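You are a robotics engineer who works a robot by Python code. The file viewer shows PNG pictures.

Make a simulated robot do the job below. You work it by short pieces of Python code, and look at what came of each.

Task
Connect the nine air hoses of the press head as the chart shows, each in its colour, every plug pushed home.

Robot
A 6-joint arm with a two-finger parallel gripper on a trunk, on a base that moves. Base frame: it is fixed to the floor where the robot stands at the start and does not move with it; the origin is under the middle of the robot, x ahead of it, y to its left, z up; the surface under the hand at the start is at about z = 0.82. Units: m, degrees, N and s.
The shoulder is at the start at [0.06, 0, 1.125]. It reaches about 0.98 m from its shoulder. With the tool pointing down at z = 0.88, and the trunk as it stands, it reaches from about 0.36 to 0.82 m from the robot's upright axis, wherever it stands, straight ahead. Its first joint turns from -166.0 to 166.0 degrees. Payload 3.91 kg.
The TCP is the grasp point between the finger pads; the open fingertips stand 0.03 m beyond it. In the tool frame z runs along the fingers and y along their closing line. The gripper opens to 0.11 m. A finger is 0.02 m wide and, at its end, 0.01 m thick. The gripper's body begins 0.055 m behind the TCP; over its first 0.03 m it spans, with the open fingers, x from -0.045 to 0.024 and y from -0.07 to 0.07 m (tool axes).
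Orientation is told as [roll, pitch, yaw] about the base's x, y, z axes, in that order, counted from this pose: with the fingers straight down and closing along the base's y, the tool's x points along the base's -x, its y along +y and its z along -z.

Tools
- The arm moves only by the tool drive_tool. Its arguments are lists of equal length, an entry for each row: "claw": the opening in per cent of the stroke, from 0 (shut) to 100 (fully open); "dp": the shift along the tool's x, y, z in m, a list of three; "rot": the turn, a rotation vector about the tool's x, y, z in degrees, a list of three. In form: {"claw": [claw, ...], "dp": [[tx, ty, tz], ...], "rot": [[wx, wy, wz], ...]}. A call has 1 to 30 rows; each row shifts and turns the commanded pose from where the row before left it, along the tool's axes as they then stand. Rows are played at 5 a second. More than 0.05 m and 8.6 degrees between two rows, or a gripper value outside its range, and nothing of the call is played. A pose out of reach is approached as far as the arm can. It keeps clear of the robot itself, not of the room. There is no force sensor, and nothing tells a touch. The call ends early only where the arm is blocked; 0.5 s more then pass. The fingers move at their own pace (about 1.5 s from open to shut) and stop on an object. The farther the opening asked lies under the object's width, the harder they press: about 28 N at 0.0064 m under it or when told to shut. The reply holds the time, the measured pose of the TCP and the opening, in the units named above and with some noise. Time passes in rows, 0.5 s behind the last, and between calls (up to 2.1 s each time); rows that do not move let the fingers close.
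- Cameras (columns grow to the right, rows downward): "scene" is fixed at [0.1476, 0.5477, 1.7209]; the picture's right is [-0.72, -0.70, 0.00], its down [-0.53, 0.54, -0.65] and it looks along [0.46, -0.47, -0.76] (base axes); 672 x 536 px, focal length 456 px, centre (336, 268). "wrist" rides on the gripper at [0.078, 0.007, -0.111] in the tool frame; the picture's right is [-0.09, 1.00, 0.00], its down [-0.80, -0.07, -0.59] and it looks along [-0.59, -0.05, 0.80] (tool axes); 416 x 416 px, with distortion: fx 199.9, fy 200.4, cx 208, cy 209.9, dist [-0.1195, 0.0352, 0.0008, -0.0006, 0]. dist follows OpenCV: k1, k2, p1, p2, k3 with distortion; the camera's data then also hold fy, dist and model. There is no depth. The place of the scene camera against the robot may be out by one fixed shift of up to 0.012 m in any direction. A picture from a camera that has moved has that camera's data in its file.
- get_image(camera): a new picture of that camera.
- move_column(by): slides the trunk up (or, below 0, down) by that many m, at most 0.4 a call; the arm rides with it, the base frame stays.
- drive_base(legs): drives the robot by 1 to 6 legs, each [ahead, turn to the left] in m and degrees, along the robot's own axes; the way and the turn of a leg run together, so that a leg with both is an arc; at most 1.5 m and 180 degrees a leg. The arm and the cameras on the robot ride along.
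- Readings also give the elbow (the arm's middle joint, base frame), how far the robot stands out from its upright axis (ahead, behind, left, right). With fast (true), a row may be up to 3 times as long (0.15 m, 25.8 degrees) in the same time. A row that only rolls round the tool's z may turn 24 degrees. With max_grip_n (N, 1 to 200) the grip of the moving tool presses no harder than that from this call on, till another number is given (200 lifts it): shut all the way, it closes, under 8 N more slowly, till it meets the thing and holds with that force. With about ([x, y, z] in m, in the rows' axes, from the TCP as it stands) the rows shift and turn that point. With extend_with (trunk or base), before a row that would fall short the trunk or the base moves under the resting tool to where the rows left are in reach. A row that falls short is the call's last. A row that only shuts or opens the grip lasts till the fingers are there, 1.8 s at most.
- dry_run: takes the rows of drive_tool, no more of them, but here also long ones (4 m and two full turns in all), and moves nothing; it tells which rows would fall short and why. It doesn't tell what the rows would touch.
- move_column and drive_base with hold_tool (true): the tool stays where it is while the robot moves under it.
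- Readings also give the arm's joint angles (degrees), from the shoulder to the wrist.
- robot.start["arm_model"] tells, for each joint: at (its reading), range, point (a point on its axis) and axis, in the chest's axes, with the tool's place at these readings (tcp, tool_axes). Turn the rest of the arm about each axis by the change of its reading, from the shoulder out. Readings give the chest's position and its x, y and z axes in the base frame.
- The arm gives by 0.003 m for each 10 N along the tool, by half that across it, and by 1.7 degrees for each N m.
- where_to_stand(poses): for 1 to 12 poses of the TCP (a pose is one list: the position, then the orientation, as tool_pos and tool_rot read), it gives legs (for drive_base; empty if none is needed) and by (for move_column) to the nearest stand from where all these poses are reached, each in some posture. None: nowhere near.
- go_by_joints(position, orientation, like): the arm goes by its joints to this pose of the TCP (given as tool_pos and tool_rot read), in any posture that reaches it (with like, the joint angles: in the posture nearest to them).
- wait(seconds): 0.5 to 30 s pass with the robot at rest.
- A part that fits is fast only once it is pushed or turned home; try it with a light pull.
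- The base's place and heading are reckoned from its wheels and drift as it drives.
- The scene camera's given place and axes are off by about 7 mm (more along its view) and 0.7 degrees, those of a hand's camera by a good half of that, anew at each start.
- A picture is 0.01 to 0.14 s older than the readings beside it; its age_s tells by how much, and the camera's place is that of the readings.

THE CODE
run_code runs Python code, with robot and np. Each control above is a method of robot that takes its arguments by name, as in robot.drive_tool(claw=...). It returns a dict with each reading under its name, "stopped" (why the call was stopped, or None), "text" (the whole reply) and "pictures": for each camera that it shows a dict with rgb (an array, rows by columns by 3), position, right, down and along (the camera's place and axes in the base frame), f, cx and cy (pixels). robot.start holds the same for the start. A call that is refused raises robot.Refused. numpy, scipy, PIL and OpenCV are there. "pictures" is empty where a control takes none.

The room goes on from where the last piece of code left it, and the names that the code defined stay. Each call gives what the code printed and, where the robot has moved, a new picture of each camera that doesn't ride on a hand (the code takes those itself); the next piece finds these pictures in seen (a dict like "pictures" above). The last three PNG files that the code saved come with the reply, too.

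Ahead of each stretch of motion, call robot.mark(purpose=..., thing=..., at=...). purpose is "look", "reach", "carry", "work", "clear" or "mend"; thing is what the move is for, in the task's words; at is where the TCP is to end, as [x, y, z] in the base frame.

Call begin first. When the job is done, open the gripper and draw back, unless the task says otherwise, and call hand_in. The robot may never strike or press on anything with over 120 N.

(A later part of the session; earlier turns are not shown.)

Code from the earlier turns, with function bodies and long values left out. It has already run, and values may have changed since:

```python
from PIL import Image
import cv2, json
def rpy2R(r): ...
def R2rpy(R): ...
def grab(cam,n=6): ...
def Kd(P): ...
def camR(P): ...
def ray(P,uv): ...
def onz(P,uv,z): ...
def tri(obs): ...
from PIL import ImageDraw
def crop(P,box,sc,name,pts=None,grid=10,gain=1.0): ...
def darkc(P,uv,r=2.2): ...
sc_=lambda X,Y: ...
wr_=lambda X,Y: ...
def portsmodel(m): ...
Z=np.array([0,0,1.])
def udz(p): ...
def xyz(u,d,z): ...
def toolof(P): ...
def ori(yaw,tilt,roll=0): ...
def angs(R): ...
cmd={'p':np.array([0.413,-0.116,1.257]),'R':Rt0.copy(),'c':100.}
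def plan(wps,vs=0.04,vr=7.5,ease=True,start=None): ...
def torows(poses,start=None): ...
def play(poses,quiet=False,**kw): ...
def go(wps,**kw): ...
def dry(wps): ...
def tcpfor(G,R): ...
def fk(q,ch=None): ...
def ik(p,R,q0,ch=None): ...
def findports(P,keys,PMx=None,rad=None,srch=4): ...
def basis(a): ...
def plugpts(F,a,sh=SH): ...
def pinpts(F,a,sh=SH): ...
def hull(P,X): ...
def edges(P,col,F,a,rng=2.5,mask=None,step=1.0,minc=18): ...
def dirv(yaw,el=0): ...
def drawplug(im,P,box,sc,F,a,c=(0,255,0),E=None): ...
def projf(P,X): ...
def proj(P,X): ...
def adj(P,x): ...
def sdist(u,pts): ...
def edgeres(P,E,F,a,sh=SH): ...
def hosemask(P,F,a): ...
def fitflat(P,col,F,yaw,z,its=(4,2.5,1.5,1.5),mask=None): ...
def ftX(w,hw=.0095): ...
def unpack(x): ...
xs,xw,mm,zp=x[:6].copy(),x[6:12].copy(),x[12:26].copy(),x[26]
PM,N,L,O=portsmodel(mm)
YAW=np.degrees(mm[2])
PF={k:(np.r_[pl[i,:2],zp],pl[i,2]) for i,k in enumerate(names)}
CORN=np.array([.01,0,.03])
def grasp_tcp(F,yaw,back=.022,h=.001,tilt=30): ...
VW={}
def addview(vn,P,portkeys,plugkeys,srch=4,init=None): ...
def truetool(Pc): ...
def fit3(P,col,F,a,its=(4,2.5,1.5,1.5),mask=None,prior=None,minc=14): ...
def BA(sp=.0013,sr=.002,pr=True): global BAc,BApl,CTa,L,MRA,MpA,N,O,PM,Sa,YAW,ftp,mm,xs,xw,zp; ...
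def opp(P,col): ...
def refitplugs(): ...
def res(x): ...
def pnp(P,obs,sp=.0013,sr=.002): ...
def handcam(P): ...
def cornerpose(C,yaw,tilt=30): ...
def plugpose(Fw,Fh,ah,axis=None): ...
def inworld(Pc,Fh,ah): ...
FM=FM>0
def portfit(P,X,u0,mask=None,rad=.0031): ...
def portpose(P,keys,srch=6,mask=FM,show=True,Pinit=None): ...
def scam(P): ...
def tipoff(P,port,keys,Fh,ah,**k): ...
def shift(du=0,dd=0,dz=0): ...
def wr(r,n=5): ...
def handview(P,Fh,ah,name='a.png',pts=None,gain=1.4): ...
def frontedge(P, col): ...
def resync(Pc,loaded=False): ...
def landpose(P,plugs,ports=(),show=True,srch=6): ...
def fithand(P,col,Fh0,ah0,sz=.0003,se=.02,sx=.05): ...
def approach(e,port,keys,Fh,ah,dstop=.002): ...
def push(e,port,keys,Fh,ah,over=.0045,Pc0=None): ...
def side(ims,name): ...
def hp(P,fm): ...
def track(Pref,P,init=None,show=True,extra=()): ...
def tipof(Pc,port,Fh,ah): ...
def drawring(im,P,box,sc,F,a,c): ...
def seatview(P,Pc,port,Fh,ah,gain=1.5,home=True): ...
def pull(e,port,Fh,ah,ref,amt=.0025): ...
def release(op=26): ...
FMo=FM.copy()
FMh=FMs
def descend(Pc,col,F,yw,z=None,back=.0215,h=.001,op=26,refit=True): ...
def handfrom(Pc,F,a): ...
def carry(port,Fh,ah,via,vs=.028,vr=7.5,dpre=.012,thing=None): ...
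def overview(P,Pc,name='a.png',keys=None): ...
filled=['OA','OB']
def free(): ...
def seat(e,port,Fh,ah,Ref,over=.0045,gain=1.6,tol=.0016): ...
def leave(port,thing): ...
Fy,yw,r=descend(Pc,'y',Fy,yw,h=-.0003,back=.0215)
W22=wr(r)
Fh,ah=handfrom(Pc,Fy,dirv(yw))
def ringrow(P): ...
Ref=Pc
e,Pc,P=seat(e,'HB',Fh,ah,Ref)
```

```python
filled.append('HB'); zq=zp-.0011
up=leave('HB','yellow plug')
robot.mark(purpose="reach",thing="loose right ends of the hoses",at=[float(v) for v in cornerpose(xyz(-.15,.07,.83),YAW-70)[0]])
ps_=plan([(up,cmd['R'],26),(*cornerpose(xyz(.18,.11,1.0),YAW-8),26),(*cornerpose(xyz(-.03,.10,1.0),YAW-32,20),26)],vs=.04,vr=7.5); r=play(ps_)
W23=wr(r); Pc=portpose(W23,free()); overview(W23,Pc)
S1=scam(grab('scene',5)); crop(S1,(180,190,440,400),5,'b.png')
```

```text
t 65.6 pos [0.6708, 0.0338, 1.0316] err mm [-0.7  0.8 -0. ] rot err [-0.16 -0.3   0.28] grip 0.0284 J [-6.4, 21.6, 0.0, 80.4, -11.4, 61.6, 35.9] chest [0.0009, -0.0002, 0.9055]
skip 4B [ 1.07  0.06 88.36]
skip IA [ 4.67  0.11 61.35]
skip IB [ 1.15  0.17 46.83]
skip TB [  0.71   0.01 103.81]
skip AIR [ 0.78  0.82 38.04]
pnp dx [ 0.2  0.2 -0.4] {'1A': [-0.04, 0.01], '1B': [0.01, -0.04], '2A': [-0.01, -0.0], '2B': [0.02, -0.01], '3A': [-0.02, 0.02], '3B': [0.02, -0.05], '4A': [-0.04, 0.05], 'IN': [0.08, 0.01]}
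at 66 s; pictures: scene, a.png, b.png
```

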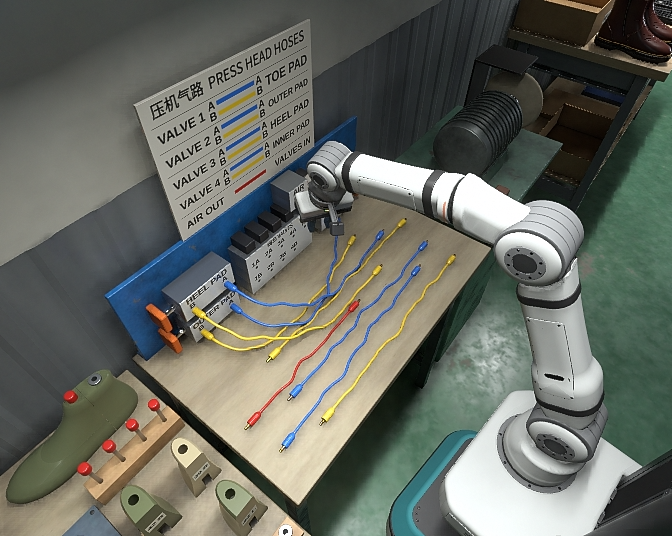

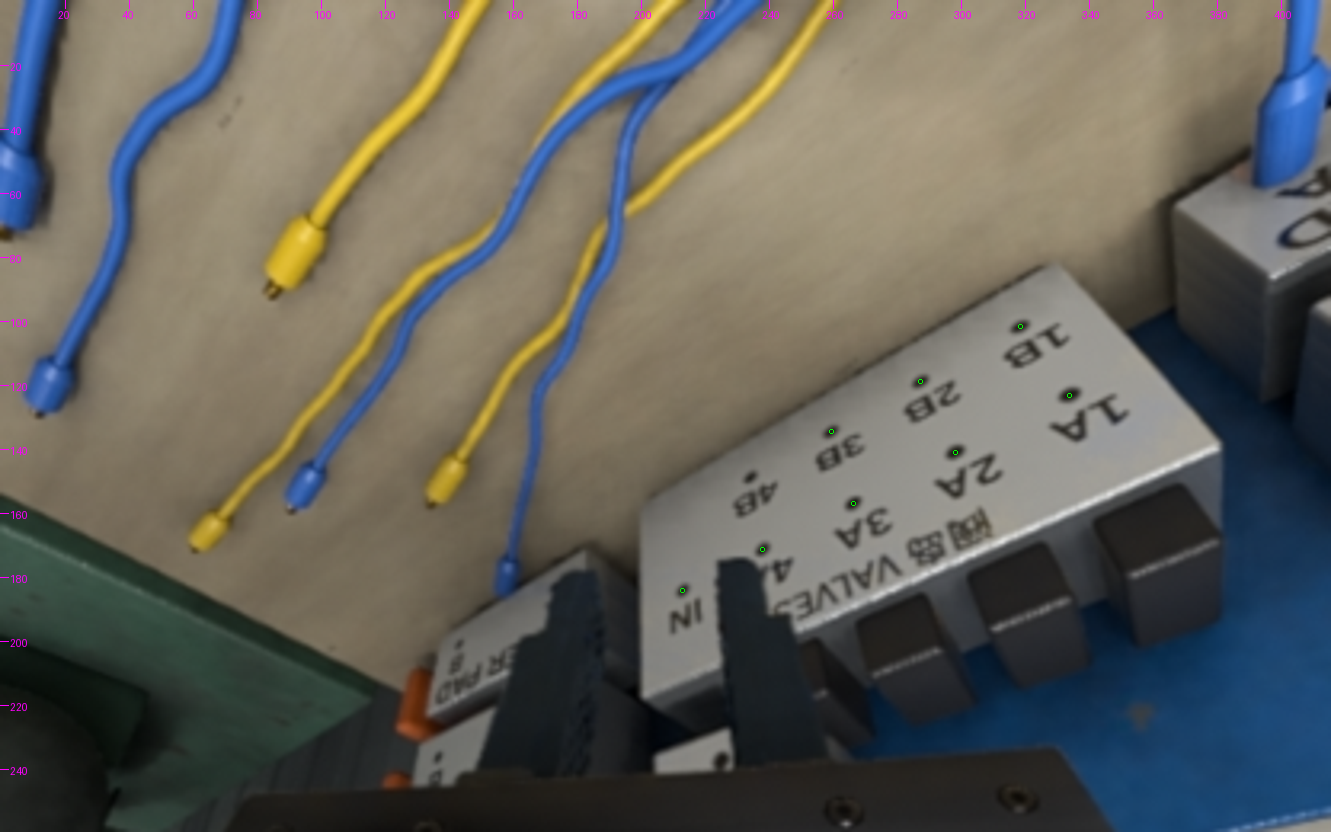

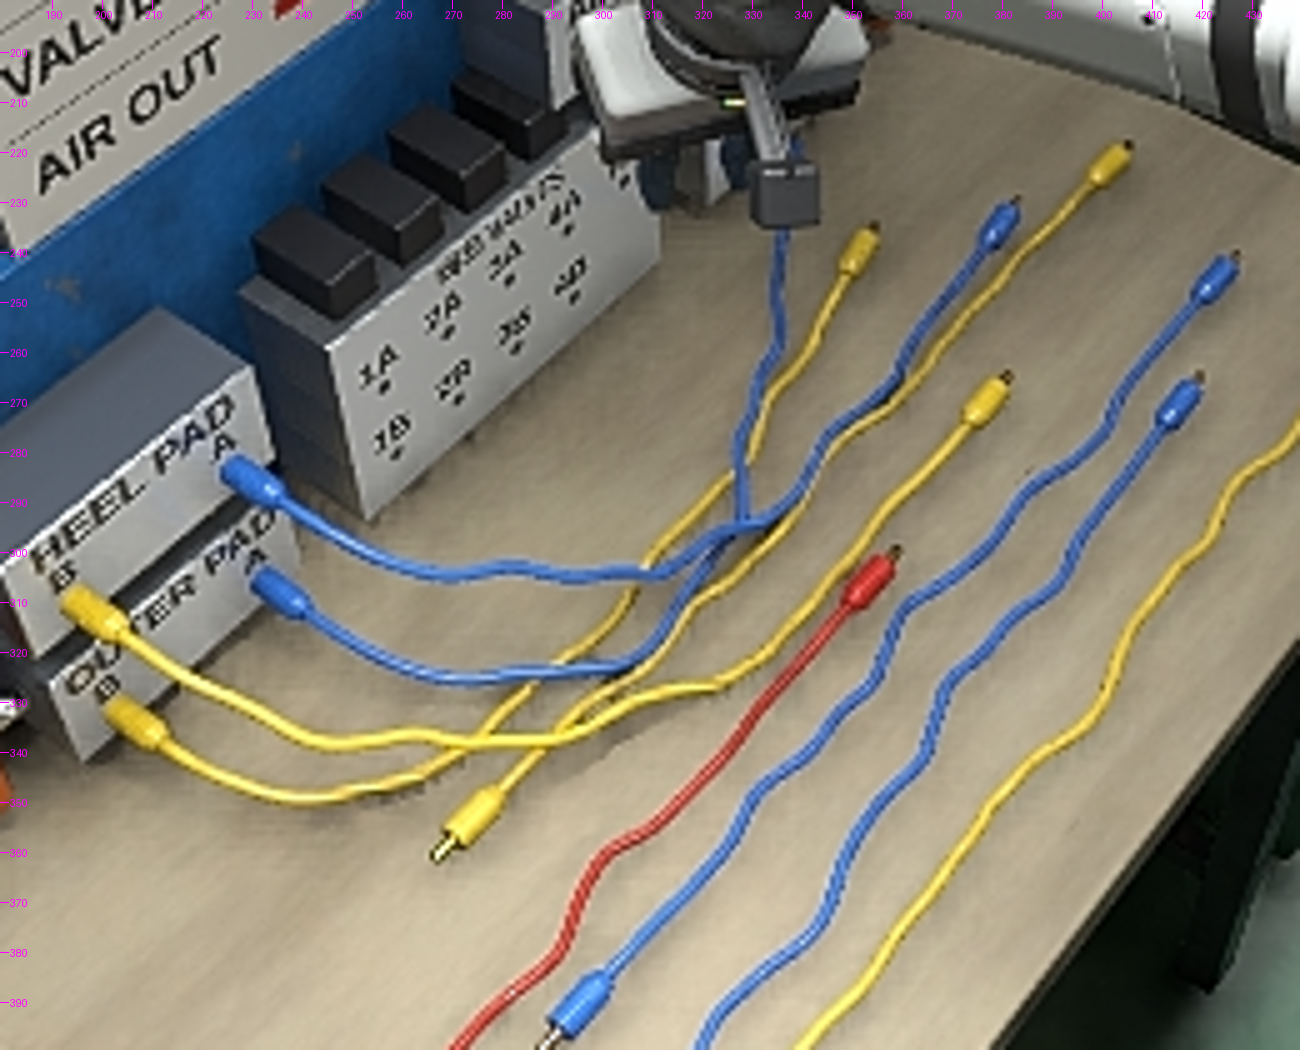

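```python
def locate(Pc,col,front,rear,z=None,its=(4,2.5,1.5,1.5)):
    z=zq if z is None else z
    a=onz(Pc,np.array(front,float),z); b=onz(Pc,np.array(rear,float),z); yw=np.arctan2(*(a-b)[1::-1])
    f=fitflat(Pc,col,(a+b)/2+dirv(yw)*.015,yw,z,its=its); print(col,udz(f[0]),'yaw',round(np.degrees(f[1])-YAW,1),'res',round(f[3],2),len(f[2])); return f[0],f[1]
Pc23=Pc
y1R=locate(Pc,'y',(136,154),(143,142)); locate(S1,'y',(353.5,236),(348.5,244.5),its=(2,1.5,1.5))
b2R=locate(Pc,'b',(92,156),(99,144)); y3R=locate(Pc,'y',(87,88),(98,68)); locate(Pc,'y',(62,169),(69,160))
for uv in [(158,185),(159,172),(164,150),(167,128),(177,105),(190,75),(193,55),(197,35)]: print(udz(onz(Pc,np.array(uv,float),zq-.002)))
```

```text
y [-0.1999  0.0774  0.8252] yaw -74.4 res 0.45 36
y [-0.2022  0.0764  0.8252] yaw -74.3 res 0.38 21
b [-0.2631  0.1286  0.8252] yaw -82.6 res 0.17 36
y [-0.1518  0.1957  0.8252] yaw -87.5 res 0.35 55
y [-0.3423  0.1523  0.8252] yaw -89.8 res 0.35 32
[-0.2337 -0.0059  0.8232]
[-0.2025  0.0192  0.8232]
[-0.1544  0.0508  0.8232]
[-0.1179  0.0787  0.8232]
[-0.0786  0.0967  0.8232]
[-0.0365  0.1165  0.8232]
[-0.0182  0.132   0.8232]
[-0.0013  0.145   0.8232]
at 66 s; pictures: none, as the robot has not moved
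```

```python
def pregrasp(F,yw,via,thing,op=26,hgt=.03,vs=.035,lead=[],z=None):
    g,R=grasp_tcp(F,yw,back=.0215,h=0)
    robot.mark(purpose="reach",thing=thing,at=[float(v) for v in g])
    ps_=plan(list(lead)+[(*cornerpose(xyz(*v[:3]),YAW+v[3]),op) for v in via]+[(g+Z*hgt,R,op)],vs=vs,vr=7.5); r=play(ps_); return wr(r)
cmd['p']=truetool(Pc23)[0]
P=pregrasp(*y1R,[(-.15,.092,.90,-66)],"right plug of the yellow hose from OUTER PAD B")
Pc=landpose(P,['y2R','b3R','y4R','b4R'],['IB','IA']); W24=P
box=np.array([0,0,416,260]); im=crop(P,tuple(box),3.2,None,grid=20,pts=proj(Pc,np.array([PM['IA'],PM['IB'],PM['IN'],PM['4B']]))); drawplug(im,Pc,box,3.2,y1R[0],dirv(y1R[1])); im.save('a.png')
```

```text
t 67.9 pos [0.7059, -0.1086, 0.8802] err mm [ 2.2 -0.8  1. ] rot err [ 0.05 -0.4   0.  ] grip 0.0284 J [1.4, 36.1, 0.0, 83.3, -34.4, 53.1, 85.5] chest [0.0011, -0.0002, 0.9055]
pnp dx [ 1.4  0.3 -1.1] {'y2R': [0.18, 1.95], 'b3R': [0.22, -0.56], 'IA': [-0.02, -0.14]}
at 68 s; pictures: scene, a.png
```

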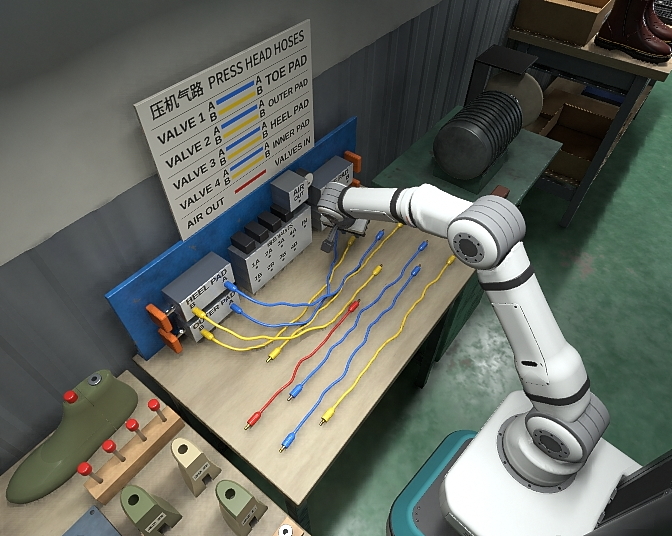

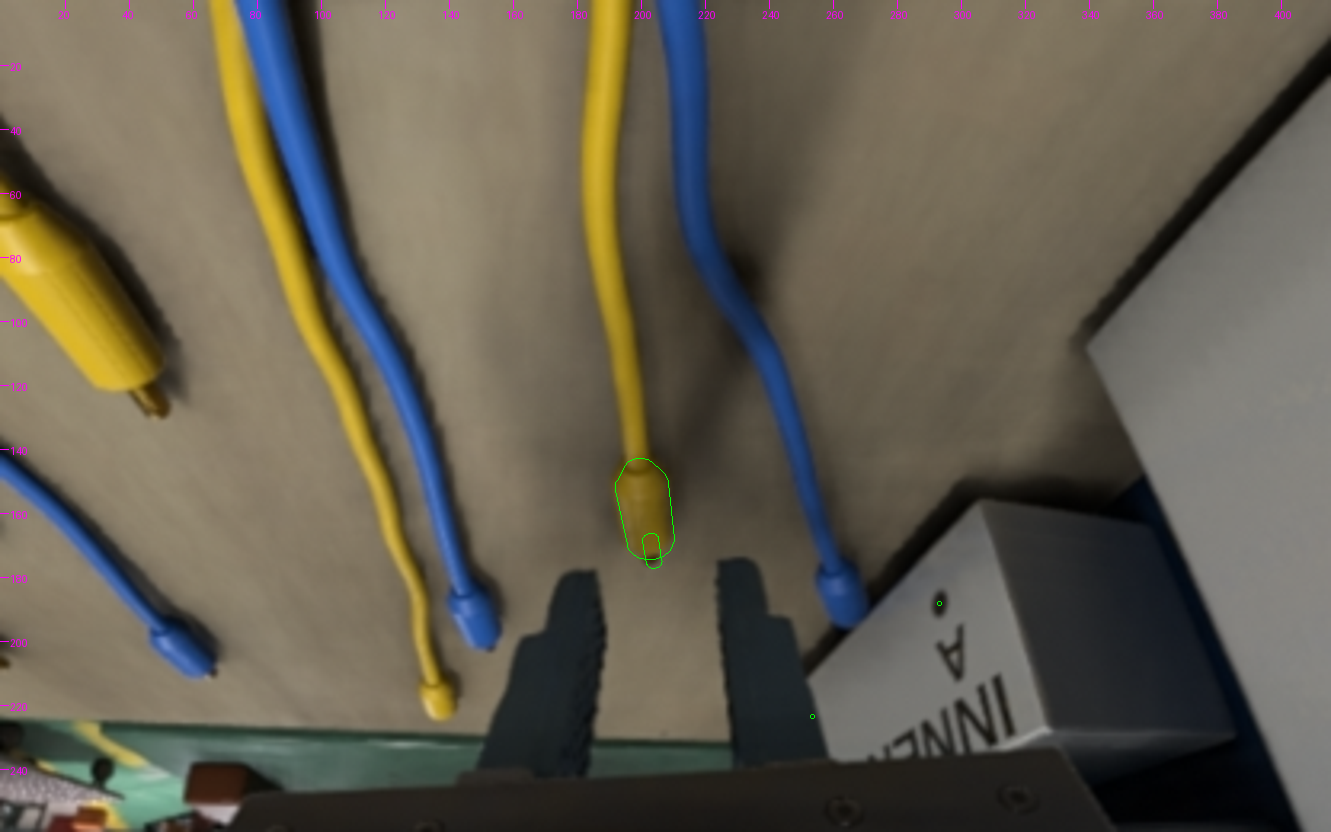

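```python
PF['y3R']=(np.r_[y3R[0][:2],zq],y3R[1]); PF['b2R']=(np.r_[b2R[0][:2],zq],b2R[1]); PF['y2R']=(np.r_[xyz(-.3423,.1523,zq)],PF['y2R'][1])
def landpose(P,plugs,ports=(),show=True,ref=None):
    Pa=adj(P,xw)
    for it in range(2):
        obs=[];nm=[]
        for k in plugs:
            try: f=fitflat(Pa,k[0],PF[k][0],PF[k][1],PF[k][0][2],its=(6,4,2.5,1.5) if it==0 else (2.5,1.5))
            except Exception: f=None
            if f is None: continue
            X=PF[k][0]-dirv(PF[k][1])*.012; obs.append((X,proj(Pa,f[0]-dirv(f[1])*.012),.3+.0006*200/np.linalg.norm(X-Pa['position']))); nm.append(k)
        if it==1 and ports:
            try:
                ob=portpose(P,ports,srch=3,mask=FMo,show=False,Pinit=Pa)['ob']
                for k in ob: obs.append((PM[k],ob[k],.2)); nm.append(k)
            except Exception as ex: pass
        if obs: Pa=pnp(P,obs,sp=.0013)
        else: Pa['dx']=np.zeros(3); Pa['res']=[]
    if show: print('pnp dx',(Pa['dx']*1e3).round(1),{k:e.round(2).tolist() for k,e in zip(nm,Pa['res'])})
    return Pa
Pc=landpose(W24,['y2R','b3R','b2R','y3R'],['IA'])
Fy,yw,r=descend(Pc,'y',*y1R,h=0,back=.0215)
P=wr(r); Pc=landpose(P,['y2R','b3R','b2R','y3R'],['IA']); Fh,ah=handfrom(Pc,Fy,dirv(yw))
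seatview(P,None,None,Fh,ah,1.8,home=False).save('a.png')
```

```text
pnp dx [ 1.7  0.  -1.4] {'y2R': [0.09, 1.29], 'b3R': [-0.1, -0.01], 'b2R': [0.59, -0.28], 'y3R': [0.57, -0.5], 'IA': [-0.03, -0.04]}
plug [-0.1974  0.0788  0.8252] -76.1 0.5 73
t 69.3 pos [0.7022, -0.1071, 0.8508] err mm [-0.6 -2.   1.6] rot err [-0.1  -0.3  -0.09] grip 0.0135 J [1.1, 37.8, 0.0, 85.2, -36.4, 51.3, 90.4] chest [0.0007, -0.0002, 0.9055]
pnp dx [ 1.6  0.4 -1. ] {'y2R': [0.53, 1.28], 'b3R': [0.0, 0.14], 'b2R': [0.55, -0.3], 'y3R': [0.1, -0.89], 'IA': [-0.02, -0.03]}
true-cmd [-1.1 -0.7  0.8] in hand [21.3  1.3  6.3] [0.1 0.2]
at 69 s; pictures: scene, a.png
```

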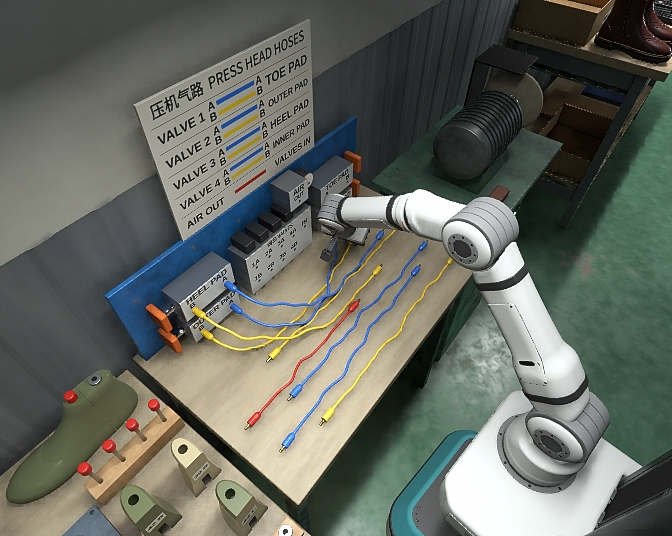

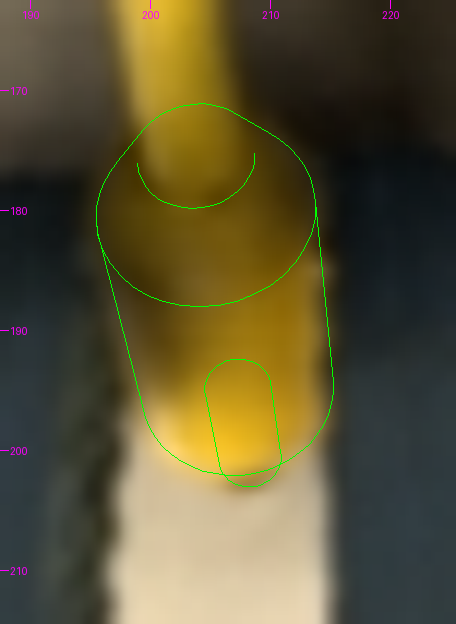

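```python
Fh=Fh+np.array([.0007,0,-.0004]); cmd['p']=truetool(Pc)[0]
P=carry('2B',Fh,ah,[(-.162,.09,.858,-62),(-.075,.09,.882,-22),(.025,.07,.866,-2)],thing="yellow hose plug")
e,Pc=tipoff(P,'2B',free(),Fh,ah); Ref=Pc; VW['W25']=dict(P=P,ports=Pc['ob'],plugs={},sig=.12)
overview(P,Pc); seatview(P,Pc,'2B',Fh,ah,1.5,home=False).save('b.png')
```

```text
t 72.5 pos [0.7114, 0.1085, 0.8795] err mm [ 1.2 -2.8 -1.4] rot err [ 0.03 -0.02  0.52] grip 0.0135 J [-9.8, 29.7, 0.0, 94.6, -2.5, 26.0, 5.3] chest [0.0012, -0.0002, 0.9055]
pnp dx [-0.6 -0.2 -0.8] {'1B': [-0.01, 0.02], '2B': [-0.08, 0.02], '3B': [0.23, -0.04], '4B': [-0.17, -0.06], 'IA': [0.02, 0.04]}
tip-port u,d,z mm [-2.03 12.63 -2.65] axis [ 0.  -0.1]
at 73 s; pictures: scene, a.png, b.png
```

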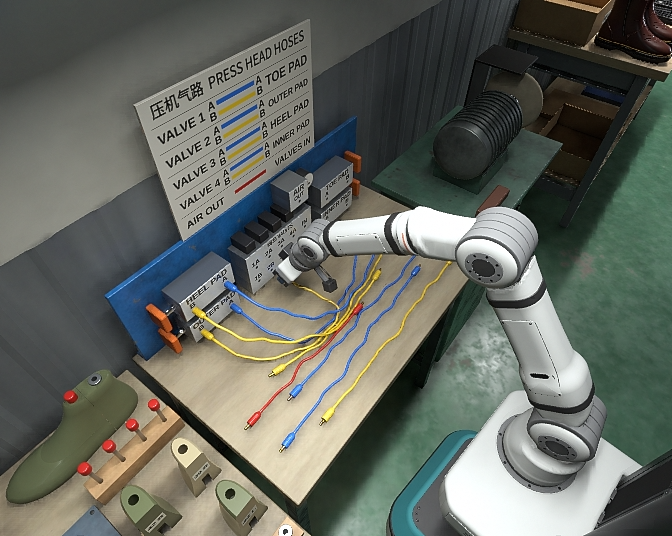

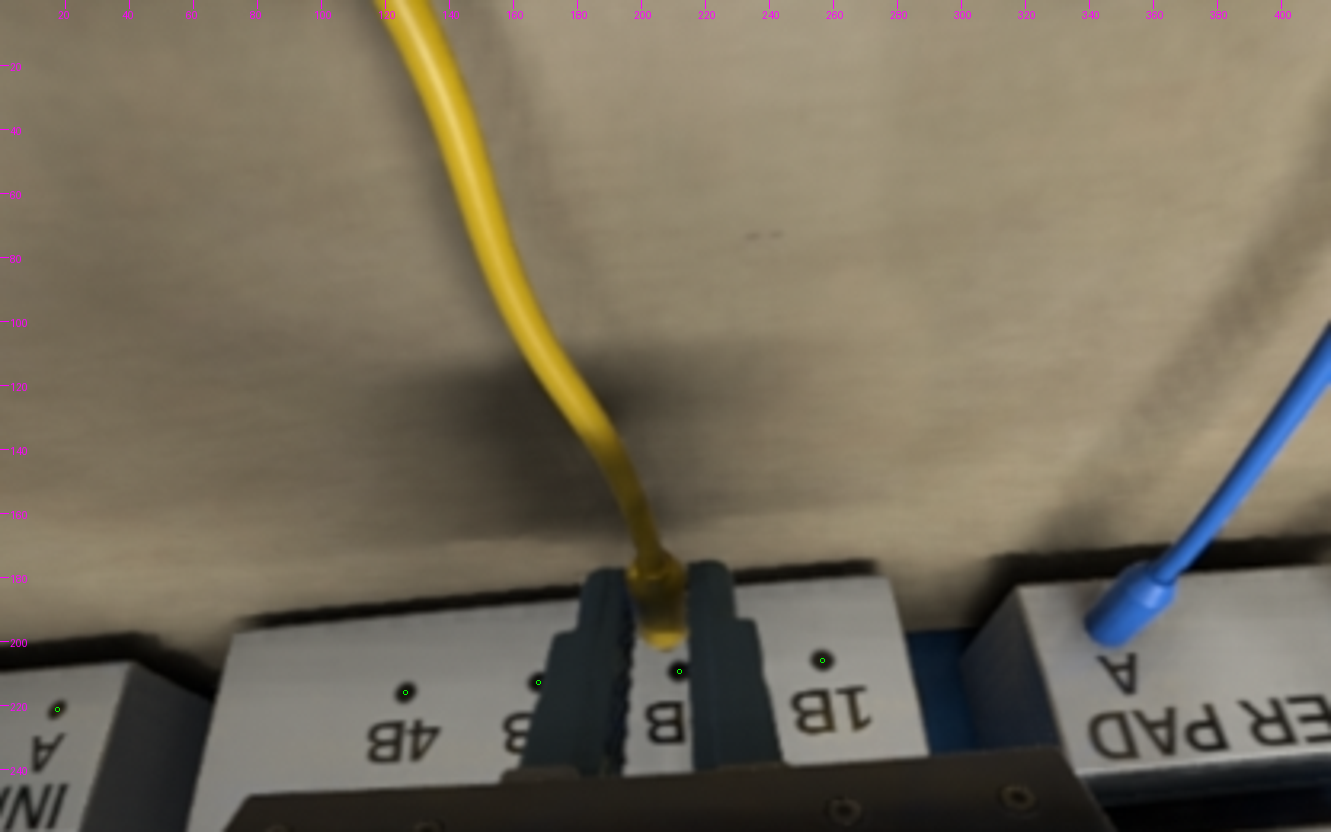

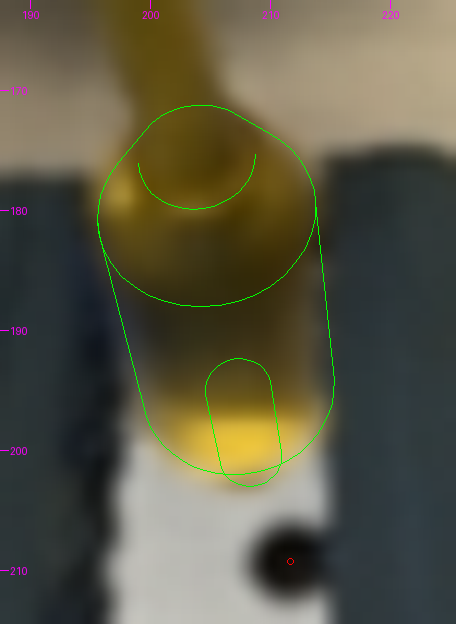

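```python
tmp=np.zeros((416,416),np.uint8); cv2.fillPoly(tmp,[np.array([(179,175),(185,175),(185,246),(153,248),(153,237),(160,236),(169,195),(177,193)]),np.array([(225,172),(230,172),(233,190),(238,191),(248,242),(225,244)])],1)
FM[tmp>0]=True; FMh[tmp>0]=True
e,Pc=tipoff(P,'2B',['1B','2B','4B','IA'],Fh,ah); Ref=Pc; VW['W25']['ports']=Pc['ob']
e,Pc,P=seat(e,'2B',Fh,ah,Ref)
```

```text
pnp dx [-0.8 -0.5 -0.7] {'1B': [0.02, 0.02], '2B': [0.01, 0.01], '4B': [-0.05, -0.07], 'IA': [0.03, 0.04]}
tip-port u,d,z mm [-2.11 12.81 -2.57] axis [ 0.1 -0.1]
tip-port u,d,z mm [ 0.08  1.11 -0.56] axis [ 0.1 -0.2]
tip-port u,d,z mm [  0.32 -12.46   0.12] axis [ 0.2 -1. ]
pushed: commanded d -17.5 measured -12.5 grip 0.0135 chest [0.0006, -0.0002, 0.9054]
track dx [ 0.4 -0.4 -0.5] rms 0.026 {'1B': 1455, '2B': 122, '3B': 454, '4B': 1608, 'OA': 993, 'IA': 89}
tip-port u,d,z mm [  0.33 -12.65   0.19] axis [-0.1  0.1]
pulled: commanded d -10.0 measured -12.7 grip 0.0135 chest [0.0008, 0.0005, 0.9055]
at 75 s; pictures: scene, a.png
```

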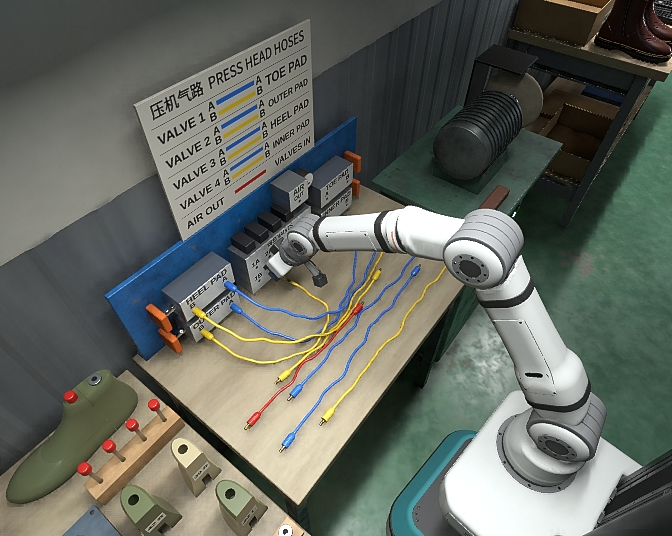

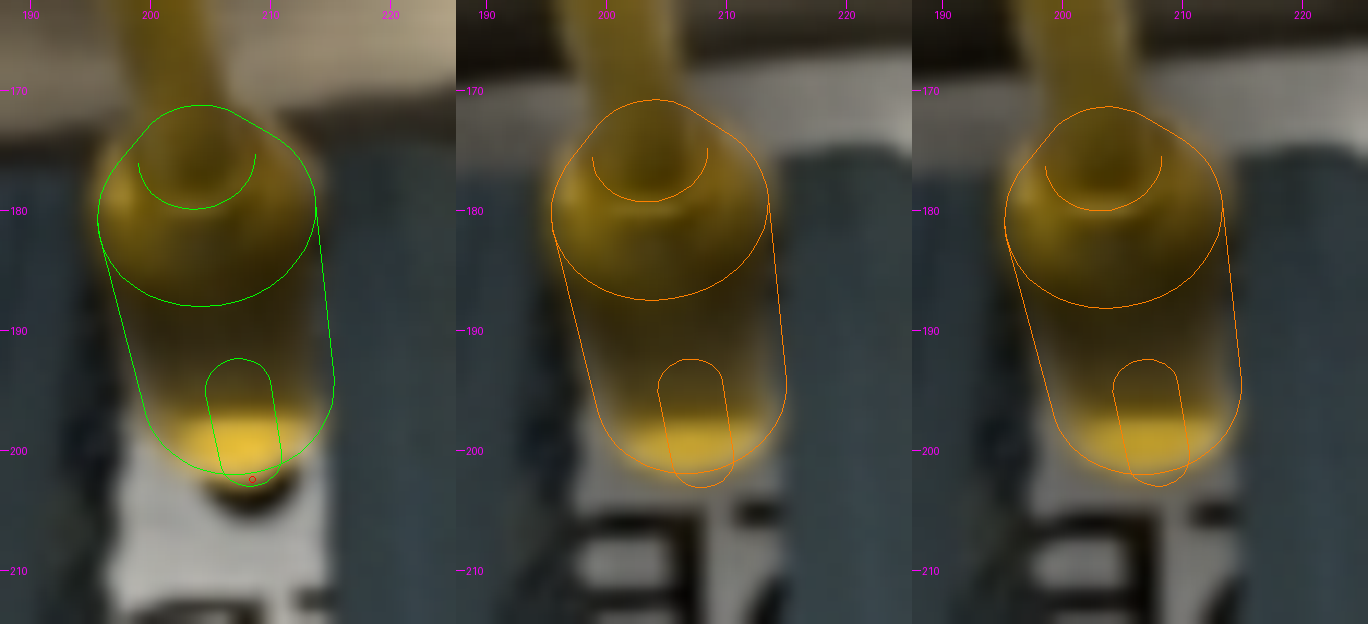

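```python
filled.append('2B')
up=leave('2B','yellow plug')
robot.mark(purpose="reach",thing="right plug of the yellow hose from HEEL PAD B",at=[float(v) for v in cornerpose(xyz(-.13,.2,.82),YAW-85)[0]])
ps_=plan([(up,cmd['R'],26),(*cornerpose(xyz(-.01,.11,.925),YAW-30),26),(*cornerpose(xyz(-.10,.17,.92),YAW-70),26)],vs=.035,vr=7.5); r=play(ps_)
P=wr(r); W26=P; Pc=landpose(P,['b3R','b4R','y4R'],['IA','IB','IN','4B','4A']); overview(P,Pc,keys=['IA','IB','IN','4B','4A'])
S1=scam(grab('scene',5)); crop(S1,(180,190,440,440),4.5,'b.png')
```

```text
t 79.1 pos [0.6077, -0.0392, 0.9527] err mm [-0.2  0.   1.7] rot err [-0.21 -0.1   0.26] grip 0.0289 J [-5.9, 18.2, 0.0, 100.3, -34.5, 55.2, 88.1] chest [0.0014, 0.0011, 0.9056]
pnp dx [-0.   0.5  0.3] {'b3R': [-0.1, 0.01], 'b4R': [-0.05, -0.2], 'y4R': [0.42, 0.68], 'IA': [0.05, 0.06], 'IB': [0.09, 0.1], 'IN': [-0.08, 0.05], '4B': [-0.02, -0.17]}
at 79 s; pictures: scene, a.png, b.png
```

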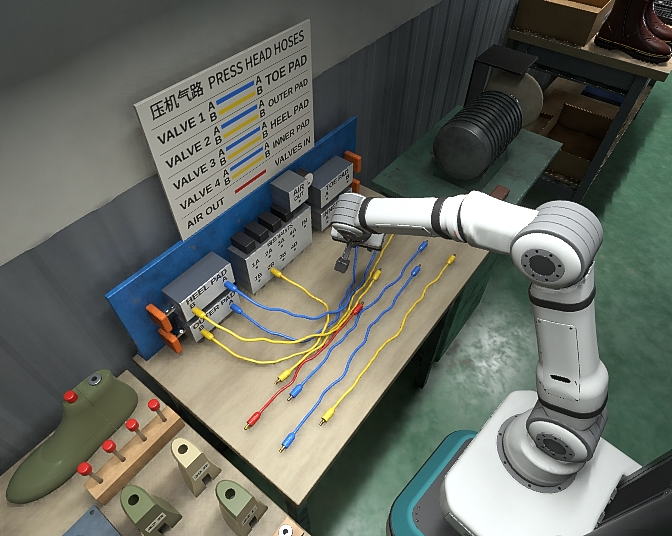

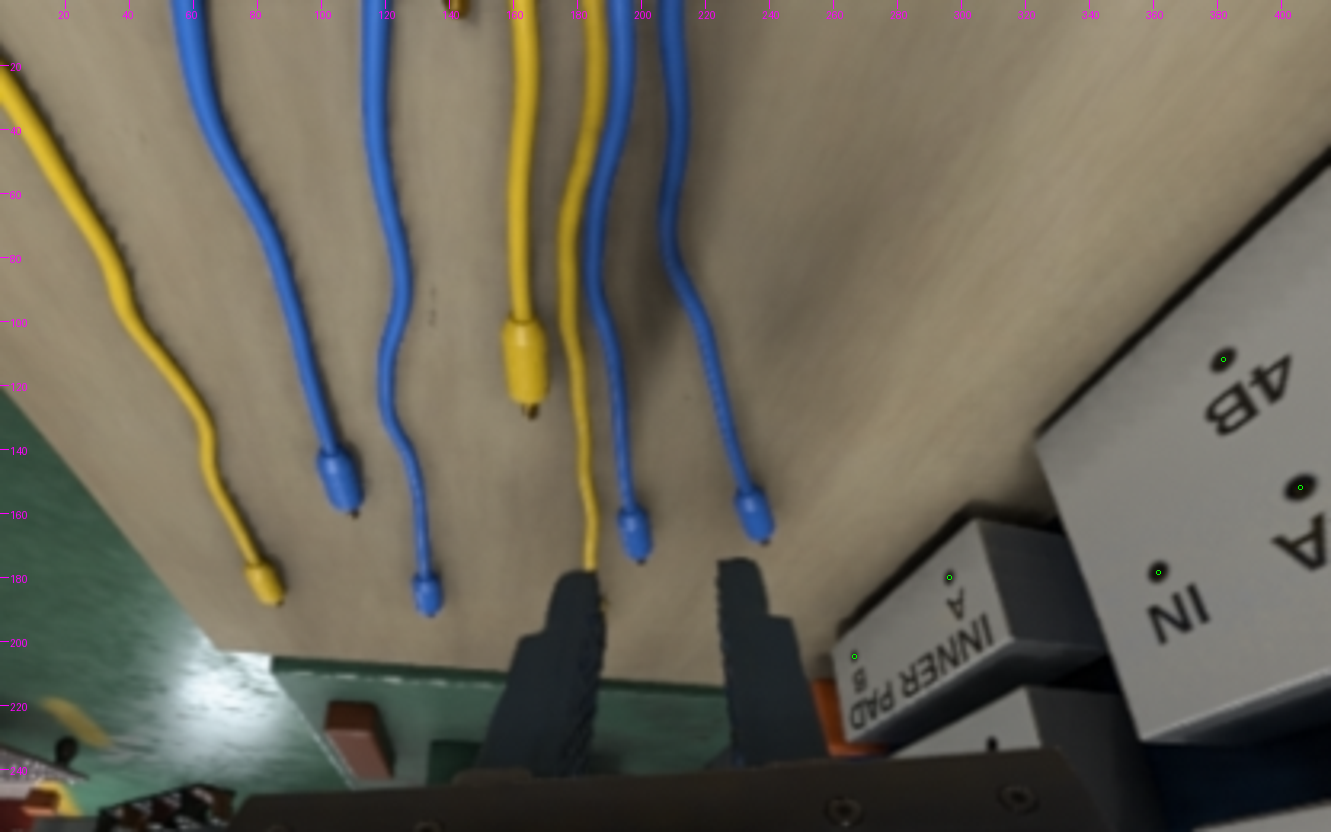

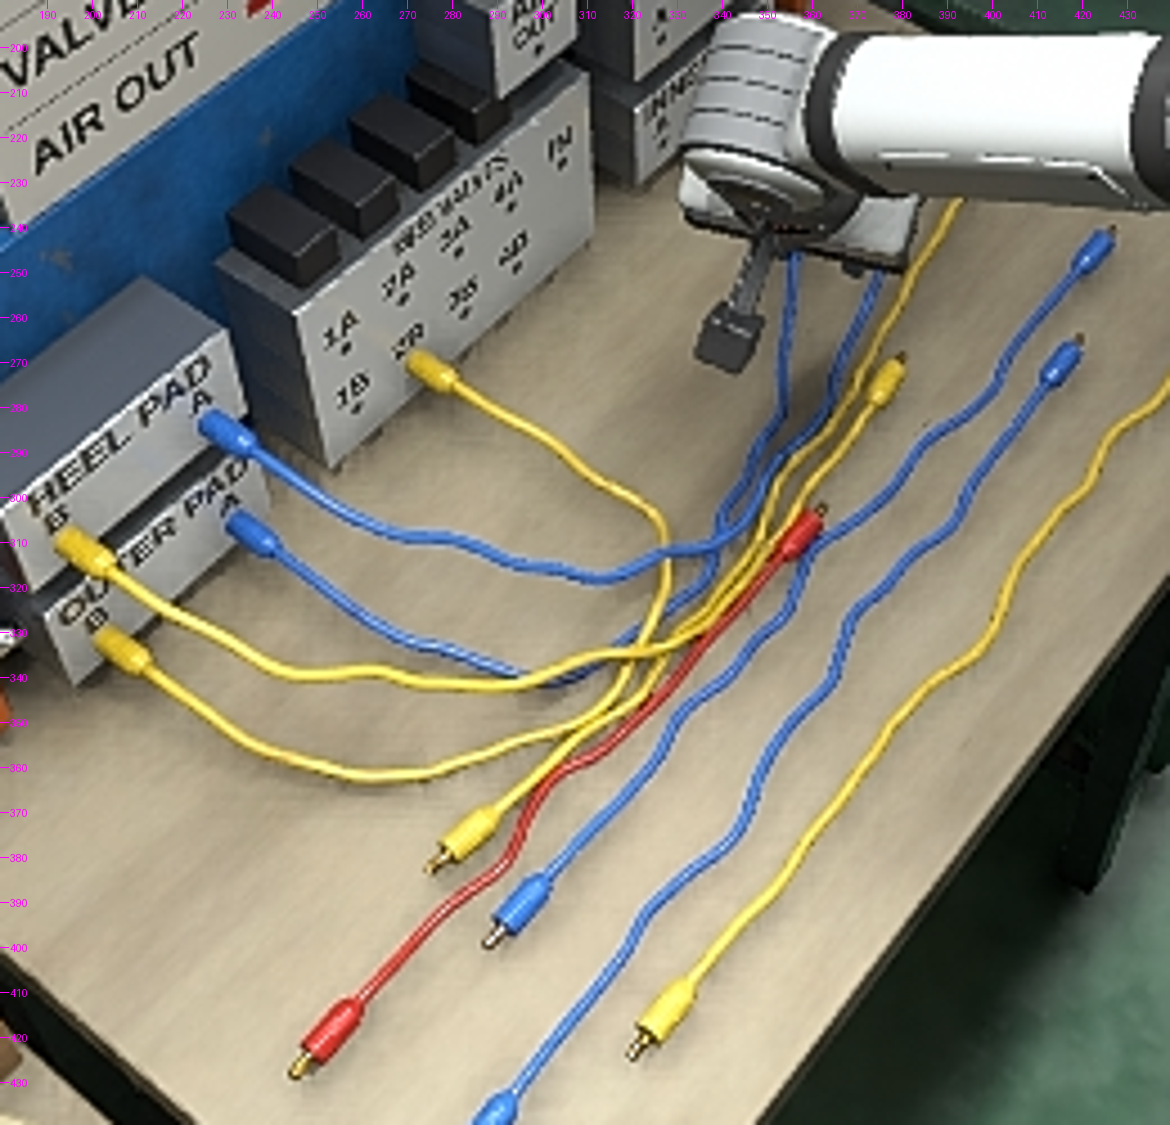

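```python
Pc26=Pc
y3R=locate(Pc,'y',(165,123),(163,100)); b2R=locate(Pc,'b',(199,173),(196,159)); b1R=locate(Pc,'b',(237,167),(232,153))
def topview(Pc,F,yw,name,z=None,ext=(.06,.05),sc=8000,gain=1.2):
    z=zq-.004 if z is None else z; a=dirv(yw); l=np.array([-a[1],a[0],0])
    ss,tt=np.meshgrid(np.arange(ext[0]*.6,-ext[0]*1.2,-1/sc),np.arange(ext[1],-ext[1],-1/sc),indexing='ij'); X=np.r_[F[:2],z]+ss[...,None]*a+tt[...,None]*l
    u=proj(Pc,X.reshape(-1,3)).reshape(*ss.shape,2).astype(np.float32); im=Image.fromarray(np.clip(cv2.remap(Pc['rgb'],u[...,0],u[...,1],cv2.INTER_CUBIC)*gain,0,255).astype(np.uint8)); d=ImageDraw.Draw(im)
    for t in range(-40,41,10): x=(ext[1]-t/1e3)*sc; d.line([x,0,x,im.height],fill=(255,0,255) if t==0 else (120,120,120)); d.text((x+2,2),str(t),fill=(255,255,255))
    for s in (0,-.011,-.025): y=(ext[0]*.6-s)*sc; d.line([0,y,im.width,y],fill=(120,120,120))
    if name: im.save(name)
    return im
topview(Pc,*y3R,'a.png')
```

```text
y [-0.1389  0.2028  0.8252] yaw -81.5 res 0.34 64
b [-0.2267  0.1423  0.8252] yaw -70.6 res 0.2 39
b [-0.1989  0.0885  0.8252] yaw -55.3 res 0.2 41
at 79 s; pictures: a.png
```

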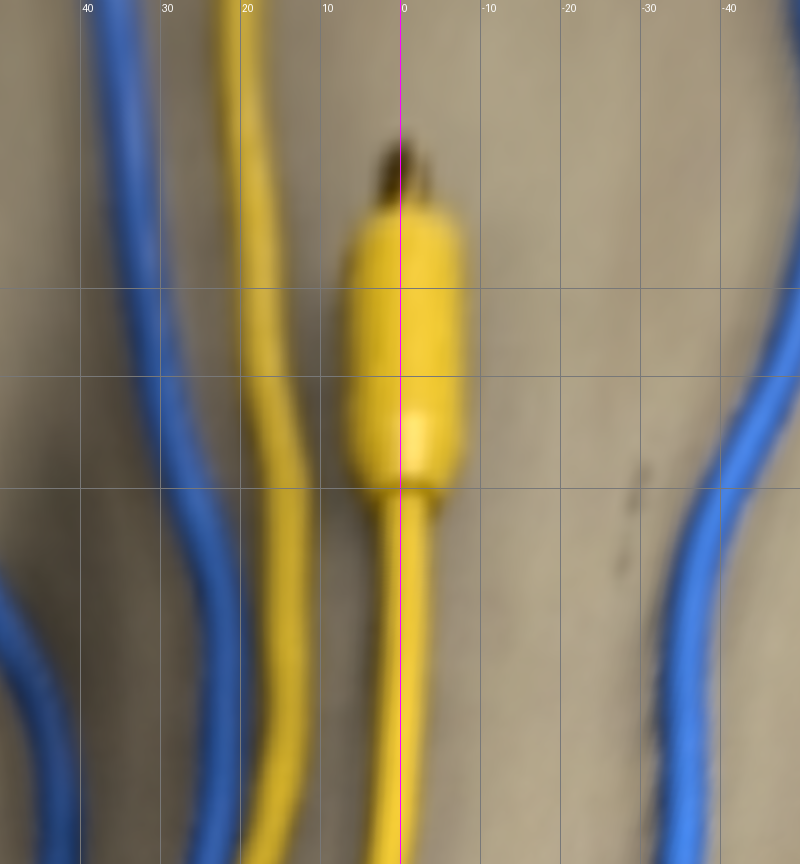

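```python
cmd['p']=truetool(Pc)[0]
P=pregrasp(*y3R,[],"right plug of the yellow hose from HEEL PAD B",op=20,hgt=.022)
LM=['b4R','y4R','b2R','b1R']; PF['b2R']=b2R; PF['b1R']=b1R
Pc=landpose(P,LM,['IA','IB','IN'])
f=fitflat(Pc,'y',*y3R,zq,its=(4,2.5,1.5,1.5)); print(udz(f[0]),np.degrees(f[1])-YAW,f[3]); Fy,yw=f[0],f[1]
def scoop(Pc,F,yw,t0,t1,op=20,hs=.0075,h=0,back=.0215):
    a=dirv(yw); l=np.array([-a[1],a[0],0]); pt,Rt=truetool(Pc); cmd['p']=pt; g,R=grasp_tcp(F,yw,back=back,h=0); dz=pt[2]-g[2]
    rows=[(g+l*t0+Z*(hs+dz)/2,R,op),(g+l*t0+Z*hs,R,op),(g+l*(t0+t1)/2+Z*hs,R,op),(g+l*t1+Z*hs,R,op),(g+l*t1+Z*(hs*.4),R,op),(g+l*t1*.95+Z*h,R,op)]
    return play(rows),F+l*t1*.95
r,Fy2=scoop(Pc,Fy,yw,-.0015,-.0115)
P=wr(r); Pc=landpose(P,LM,['IA','IB','IN']); pt,Rt=truetool(Pc); print(udz(pt+Rt@CORN),zq-.007)
box=np.array([160,130,260,230]); im=crop(P,tuple(box),9,None,gain=1.4); drawplug(im,Pc,box,9,Fy,dirv(yw)); im.save('a.png')
```

```text
t 80.7 pos [0.5765, -0.0599, 0.872] err mm [1.1 0.5 0.8] rot err [ 0.17 -0.6   0.  ] grip 0.0226 J [-4.4, 22.0, 0.0, 108.5, -38.8, 50.4, 104.7] chest [0.0014, 0.0011, 0.9056]
pnp dx [-0.1  1.1 -1.3] {'b4R': [2.11, -0.37], 'y4R': [2.16, 0.74], 'b2R': [-8.86, 1.71], 'b1R': [0.63, -0.27], 'IA': [0.28, -0.17]}
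[-0.1395  0.205   0.8252] -82.09332111754533 0.4303049930773478
t 82.1 pos [0.5641, -0.0659, 0.8554] err mm [ 1.2 -2.   6.2] rot err [0.03 0.   0.87] grip 0.0228 J [-3.9, 22.1, 0.0, 111.9, -41.6, 47.4, 108.8] chest [-0.0007, 0.0001, 0.9057]
pnp dx [ 0.5 -0.2 -1.2] {'b4R': [0.23, 0.37], 'y4R': [0.36, 0.5], 'b2R': [-0.18, 0.07], 'b1R': [-0.44, -0.15], 'IA': [0.01, -0.08]}
[-0.1205  0.2163  0.8234] 0.8182323452682552
at 82 s; pictures: scene, a.png
```

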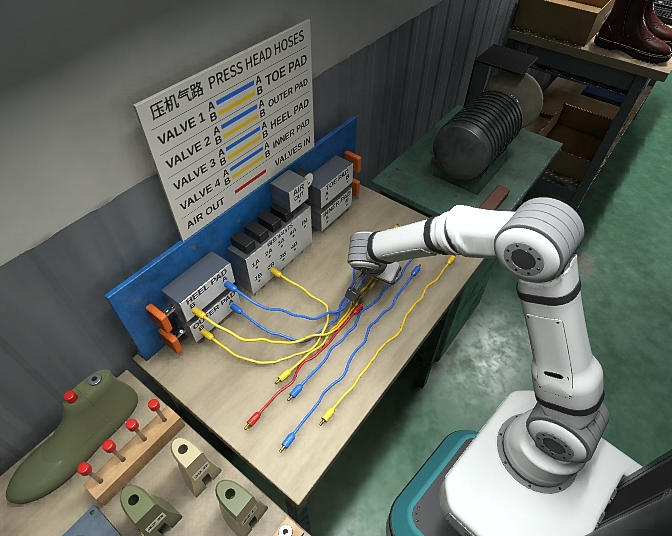

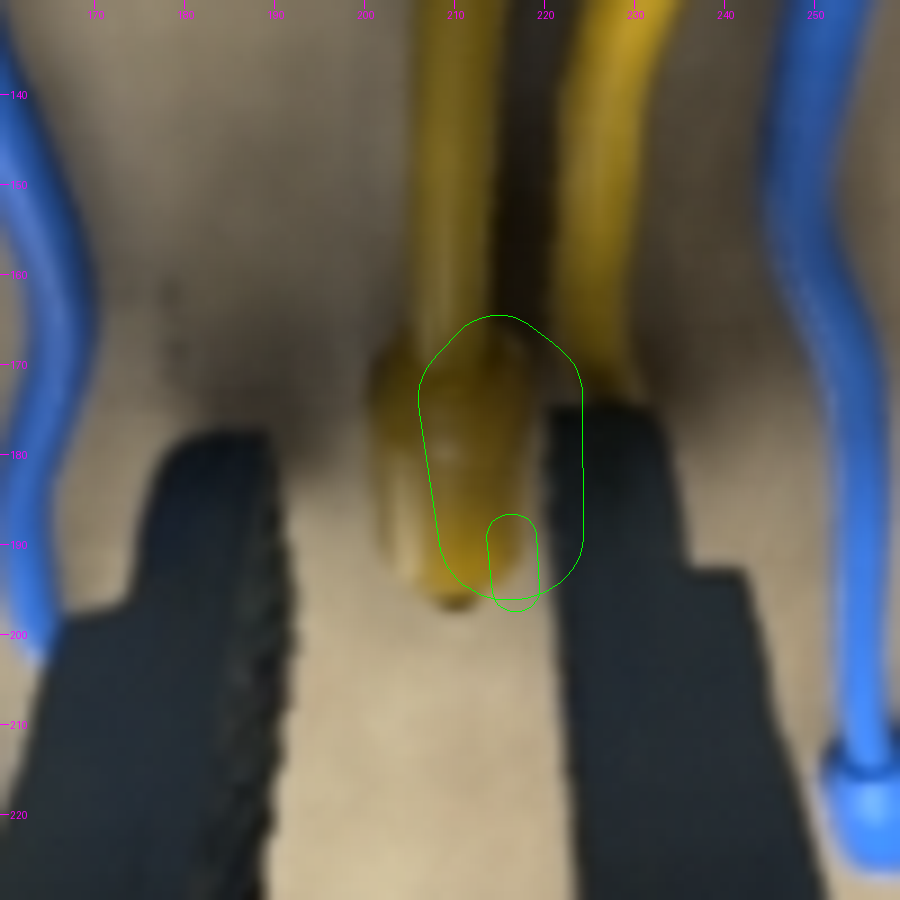

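```python
robot.mark(purpose="mend",thing="right plug of the yellow hose from HEEL PAD B",at=[float(v) for v in cmd['p']])
a=dirv(yw); l=np.array([-a[1],a[0],0]); p=cmd['p'].copy(); R=cmd['R']
r=play([(p+Z*.0092,R,20),(p+Z*.0092,R,20),(p+Z*.0092-l*.005,R,18),(p+Z*.0092-l*.010,R,17)])
P=wr(r); Pc=landpose(P,LM,['IA','IB','IN']); pt,Rt=truetool(Pc); print(udz(pt+Rt@CORN),zq-.007)
box=np.array([140,110,280,230]); im=crop(P,tuple(box),8,None,gain=1.5); drawplug(im,Pc,box,8,Fy,dirv(yw)); im.save('a.png')
```

```text
t 83.6 pos [0.5531, -0.0691, 0.8586] err mm [-0.1 -2.7  0.2] rot err [-0.02 -0.3   0.09] grip 0.0228 J [-3.5, 20.8, 0.0, 113.2, -41.0, 47.8, 107.7] chest [0.0001, -0.001, 0.9041]
pnp dx [ 1.1  0.  -0. ] {'b4R': [0.89, 1.18], 'y4R': [0.25, 0.77], 'b2R': [-0.66, -0.3], 'b1R': [-0.76, -0.39], 'IA': [0.05, -0.08]}
[-0.1235  0.2268  0.8264] 0.8182323452682552
at 84 s; pictures: scene, a.png
```

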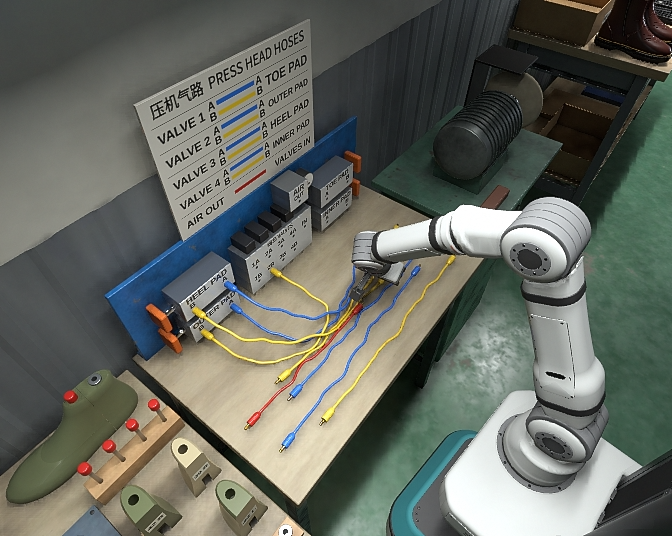

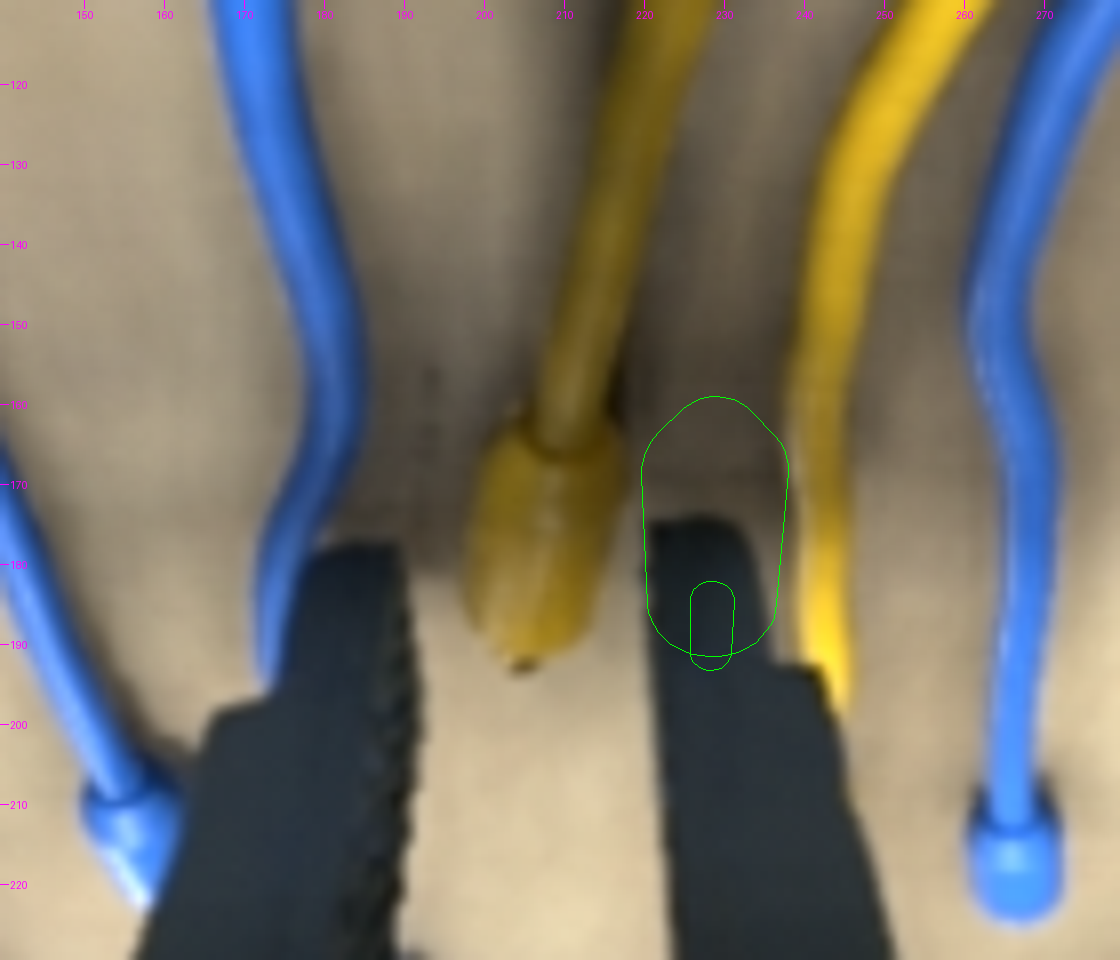

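```python
f=locate(Pc,'y',(205,185),(209,166)); Fy,yw=f
pt,Rt=truetool(Pc); a=dirv(yw); l=np.array([-a[1],a[0],0]); C=pt+Rt@CORN; print('corner in plug frame',(C-Fy)@a,(C-Fy)@l,C[2]-(zq-.007),'dyaw',np.degrees(yw)-angs(Rt)[0])
topview(Pc,Fy,yw,'a.png',gain=1.5)
```

```text
y [-0.1396  0.2252  0.8252] yaw -93.9 res 0.45 74
corner in plug frame -0.015955987125603404 -0.0026814904361962045 0.00815645198406234 dyaw -11.866890697667515
at 84 s; pictures: a.png
```

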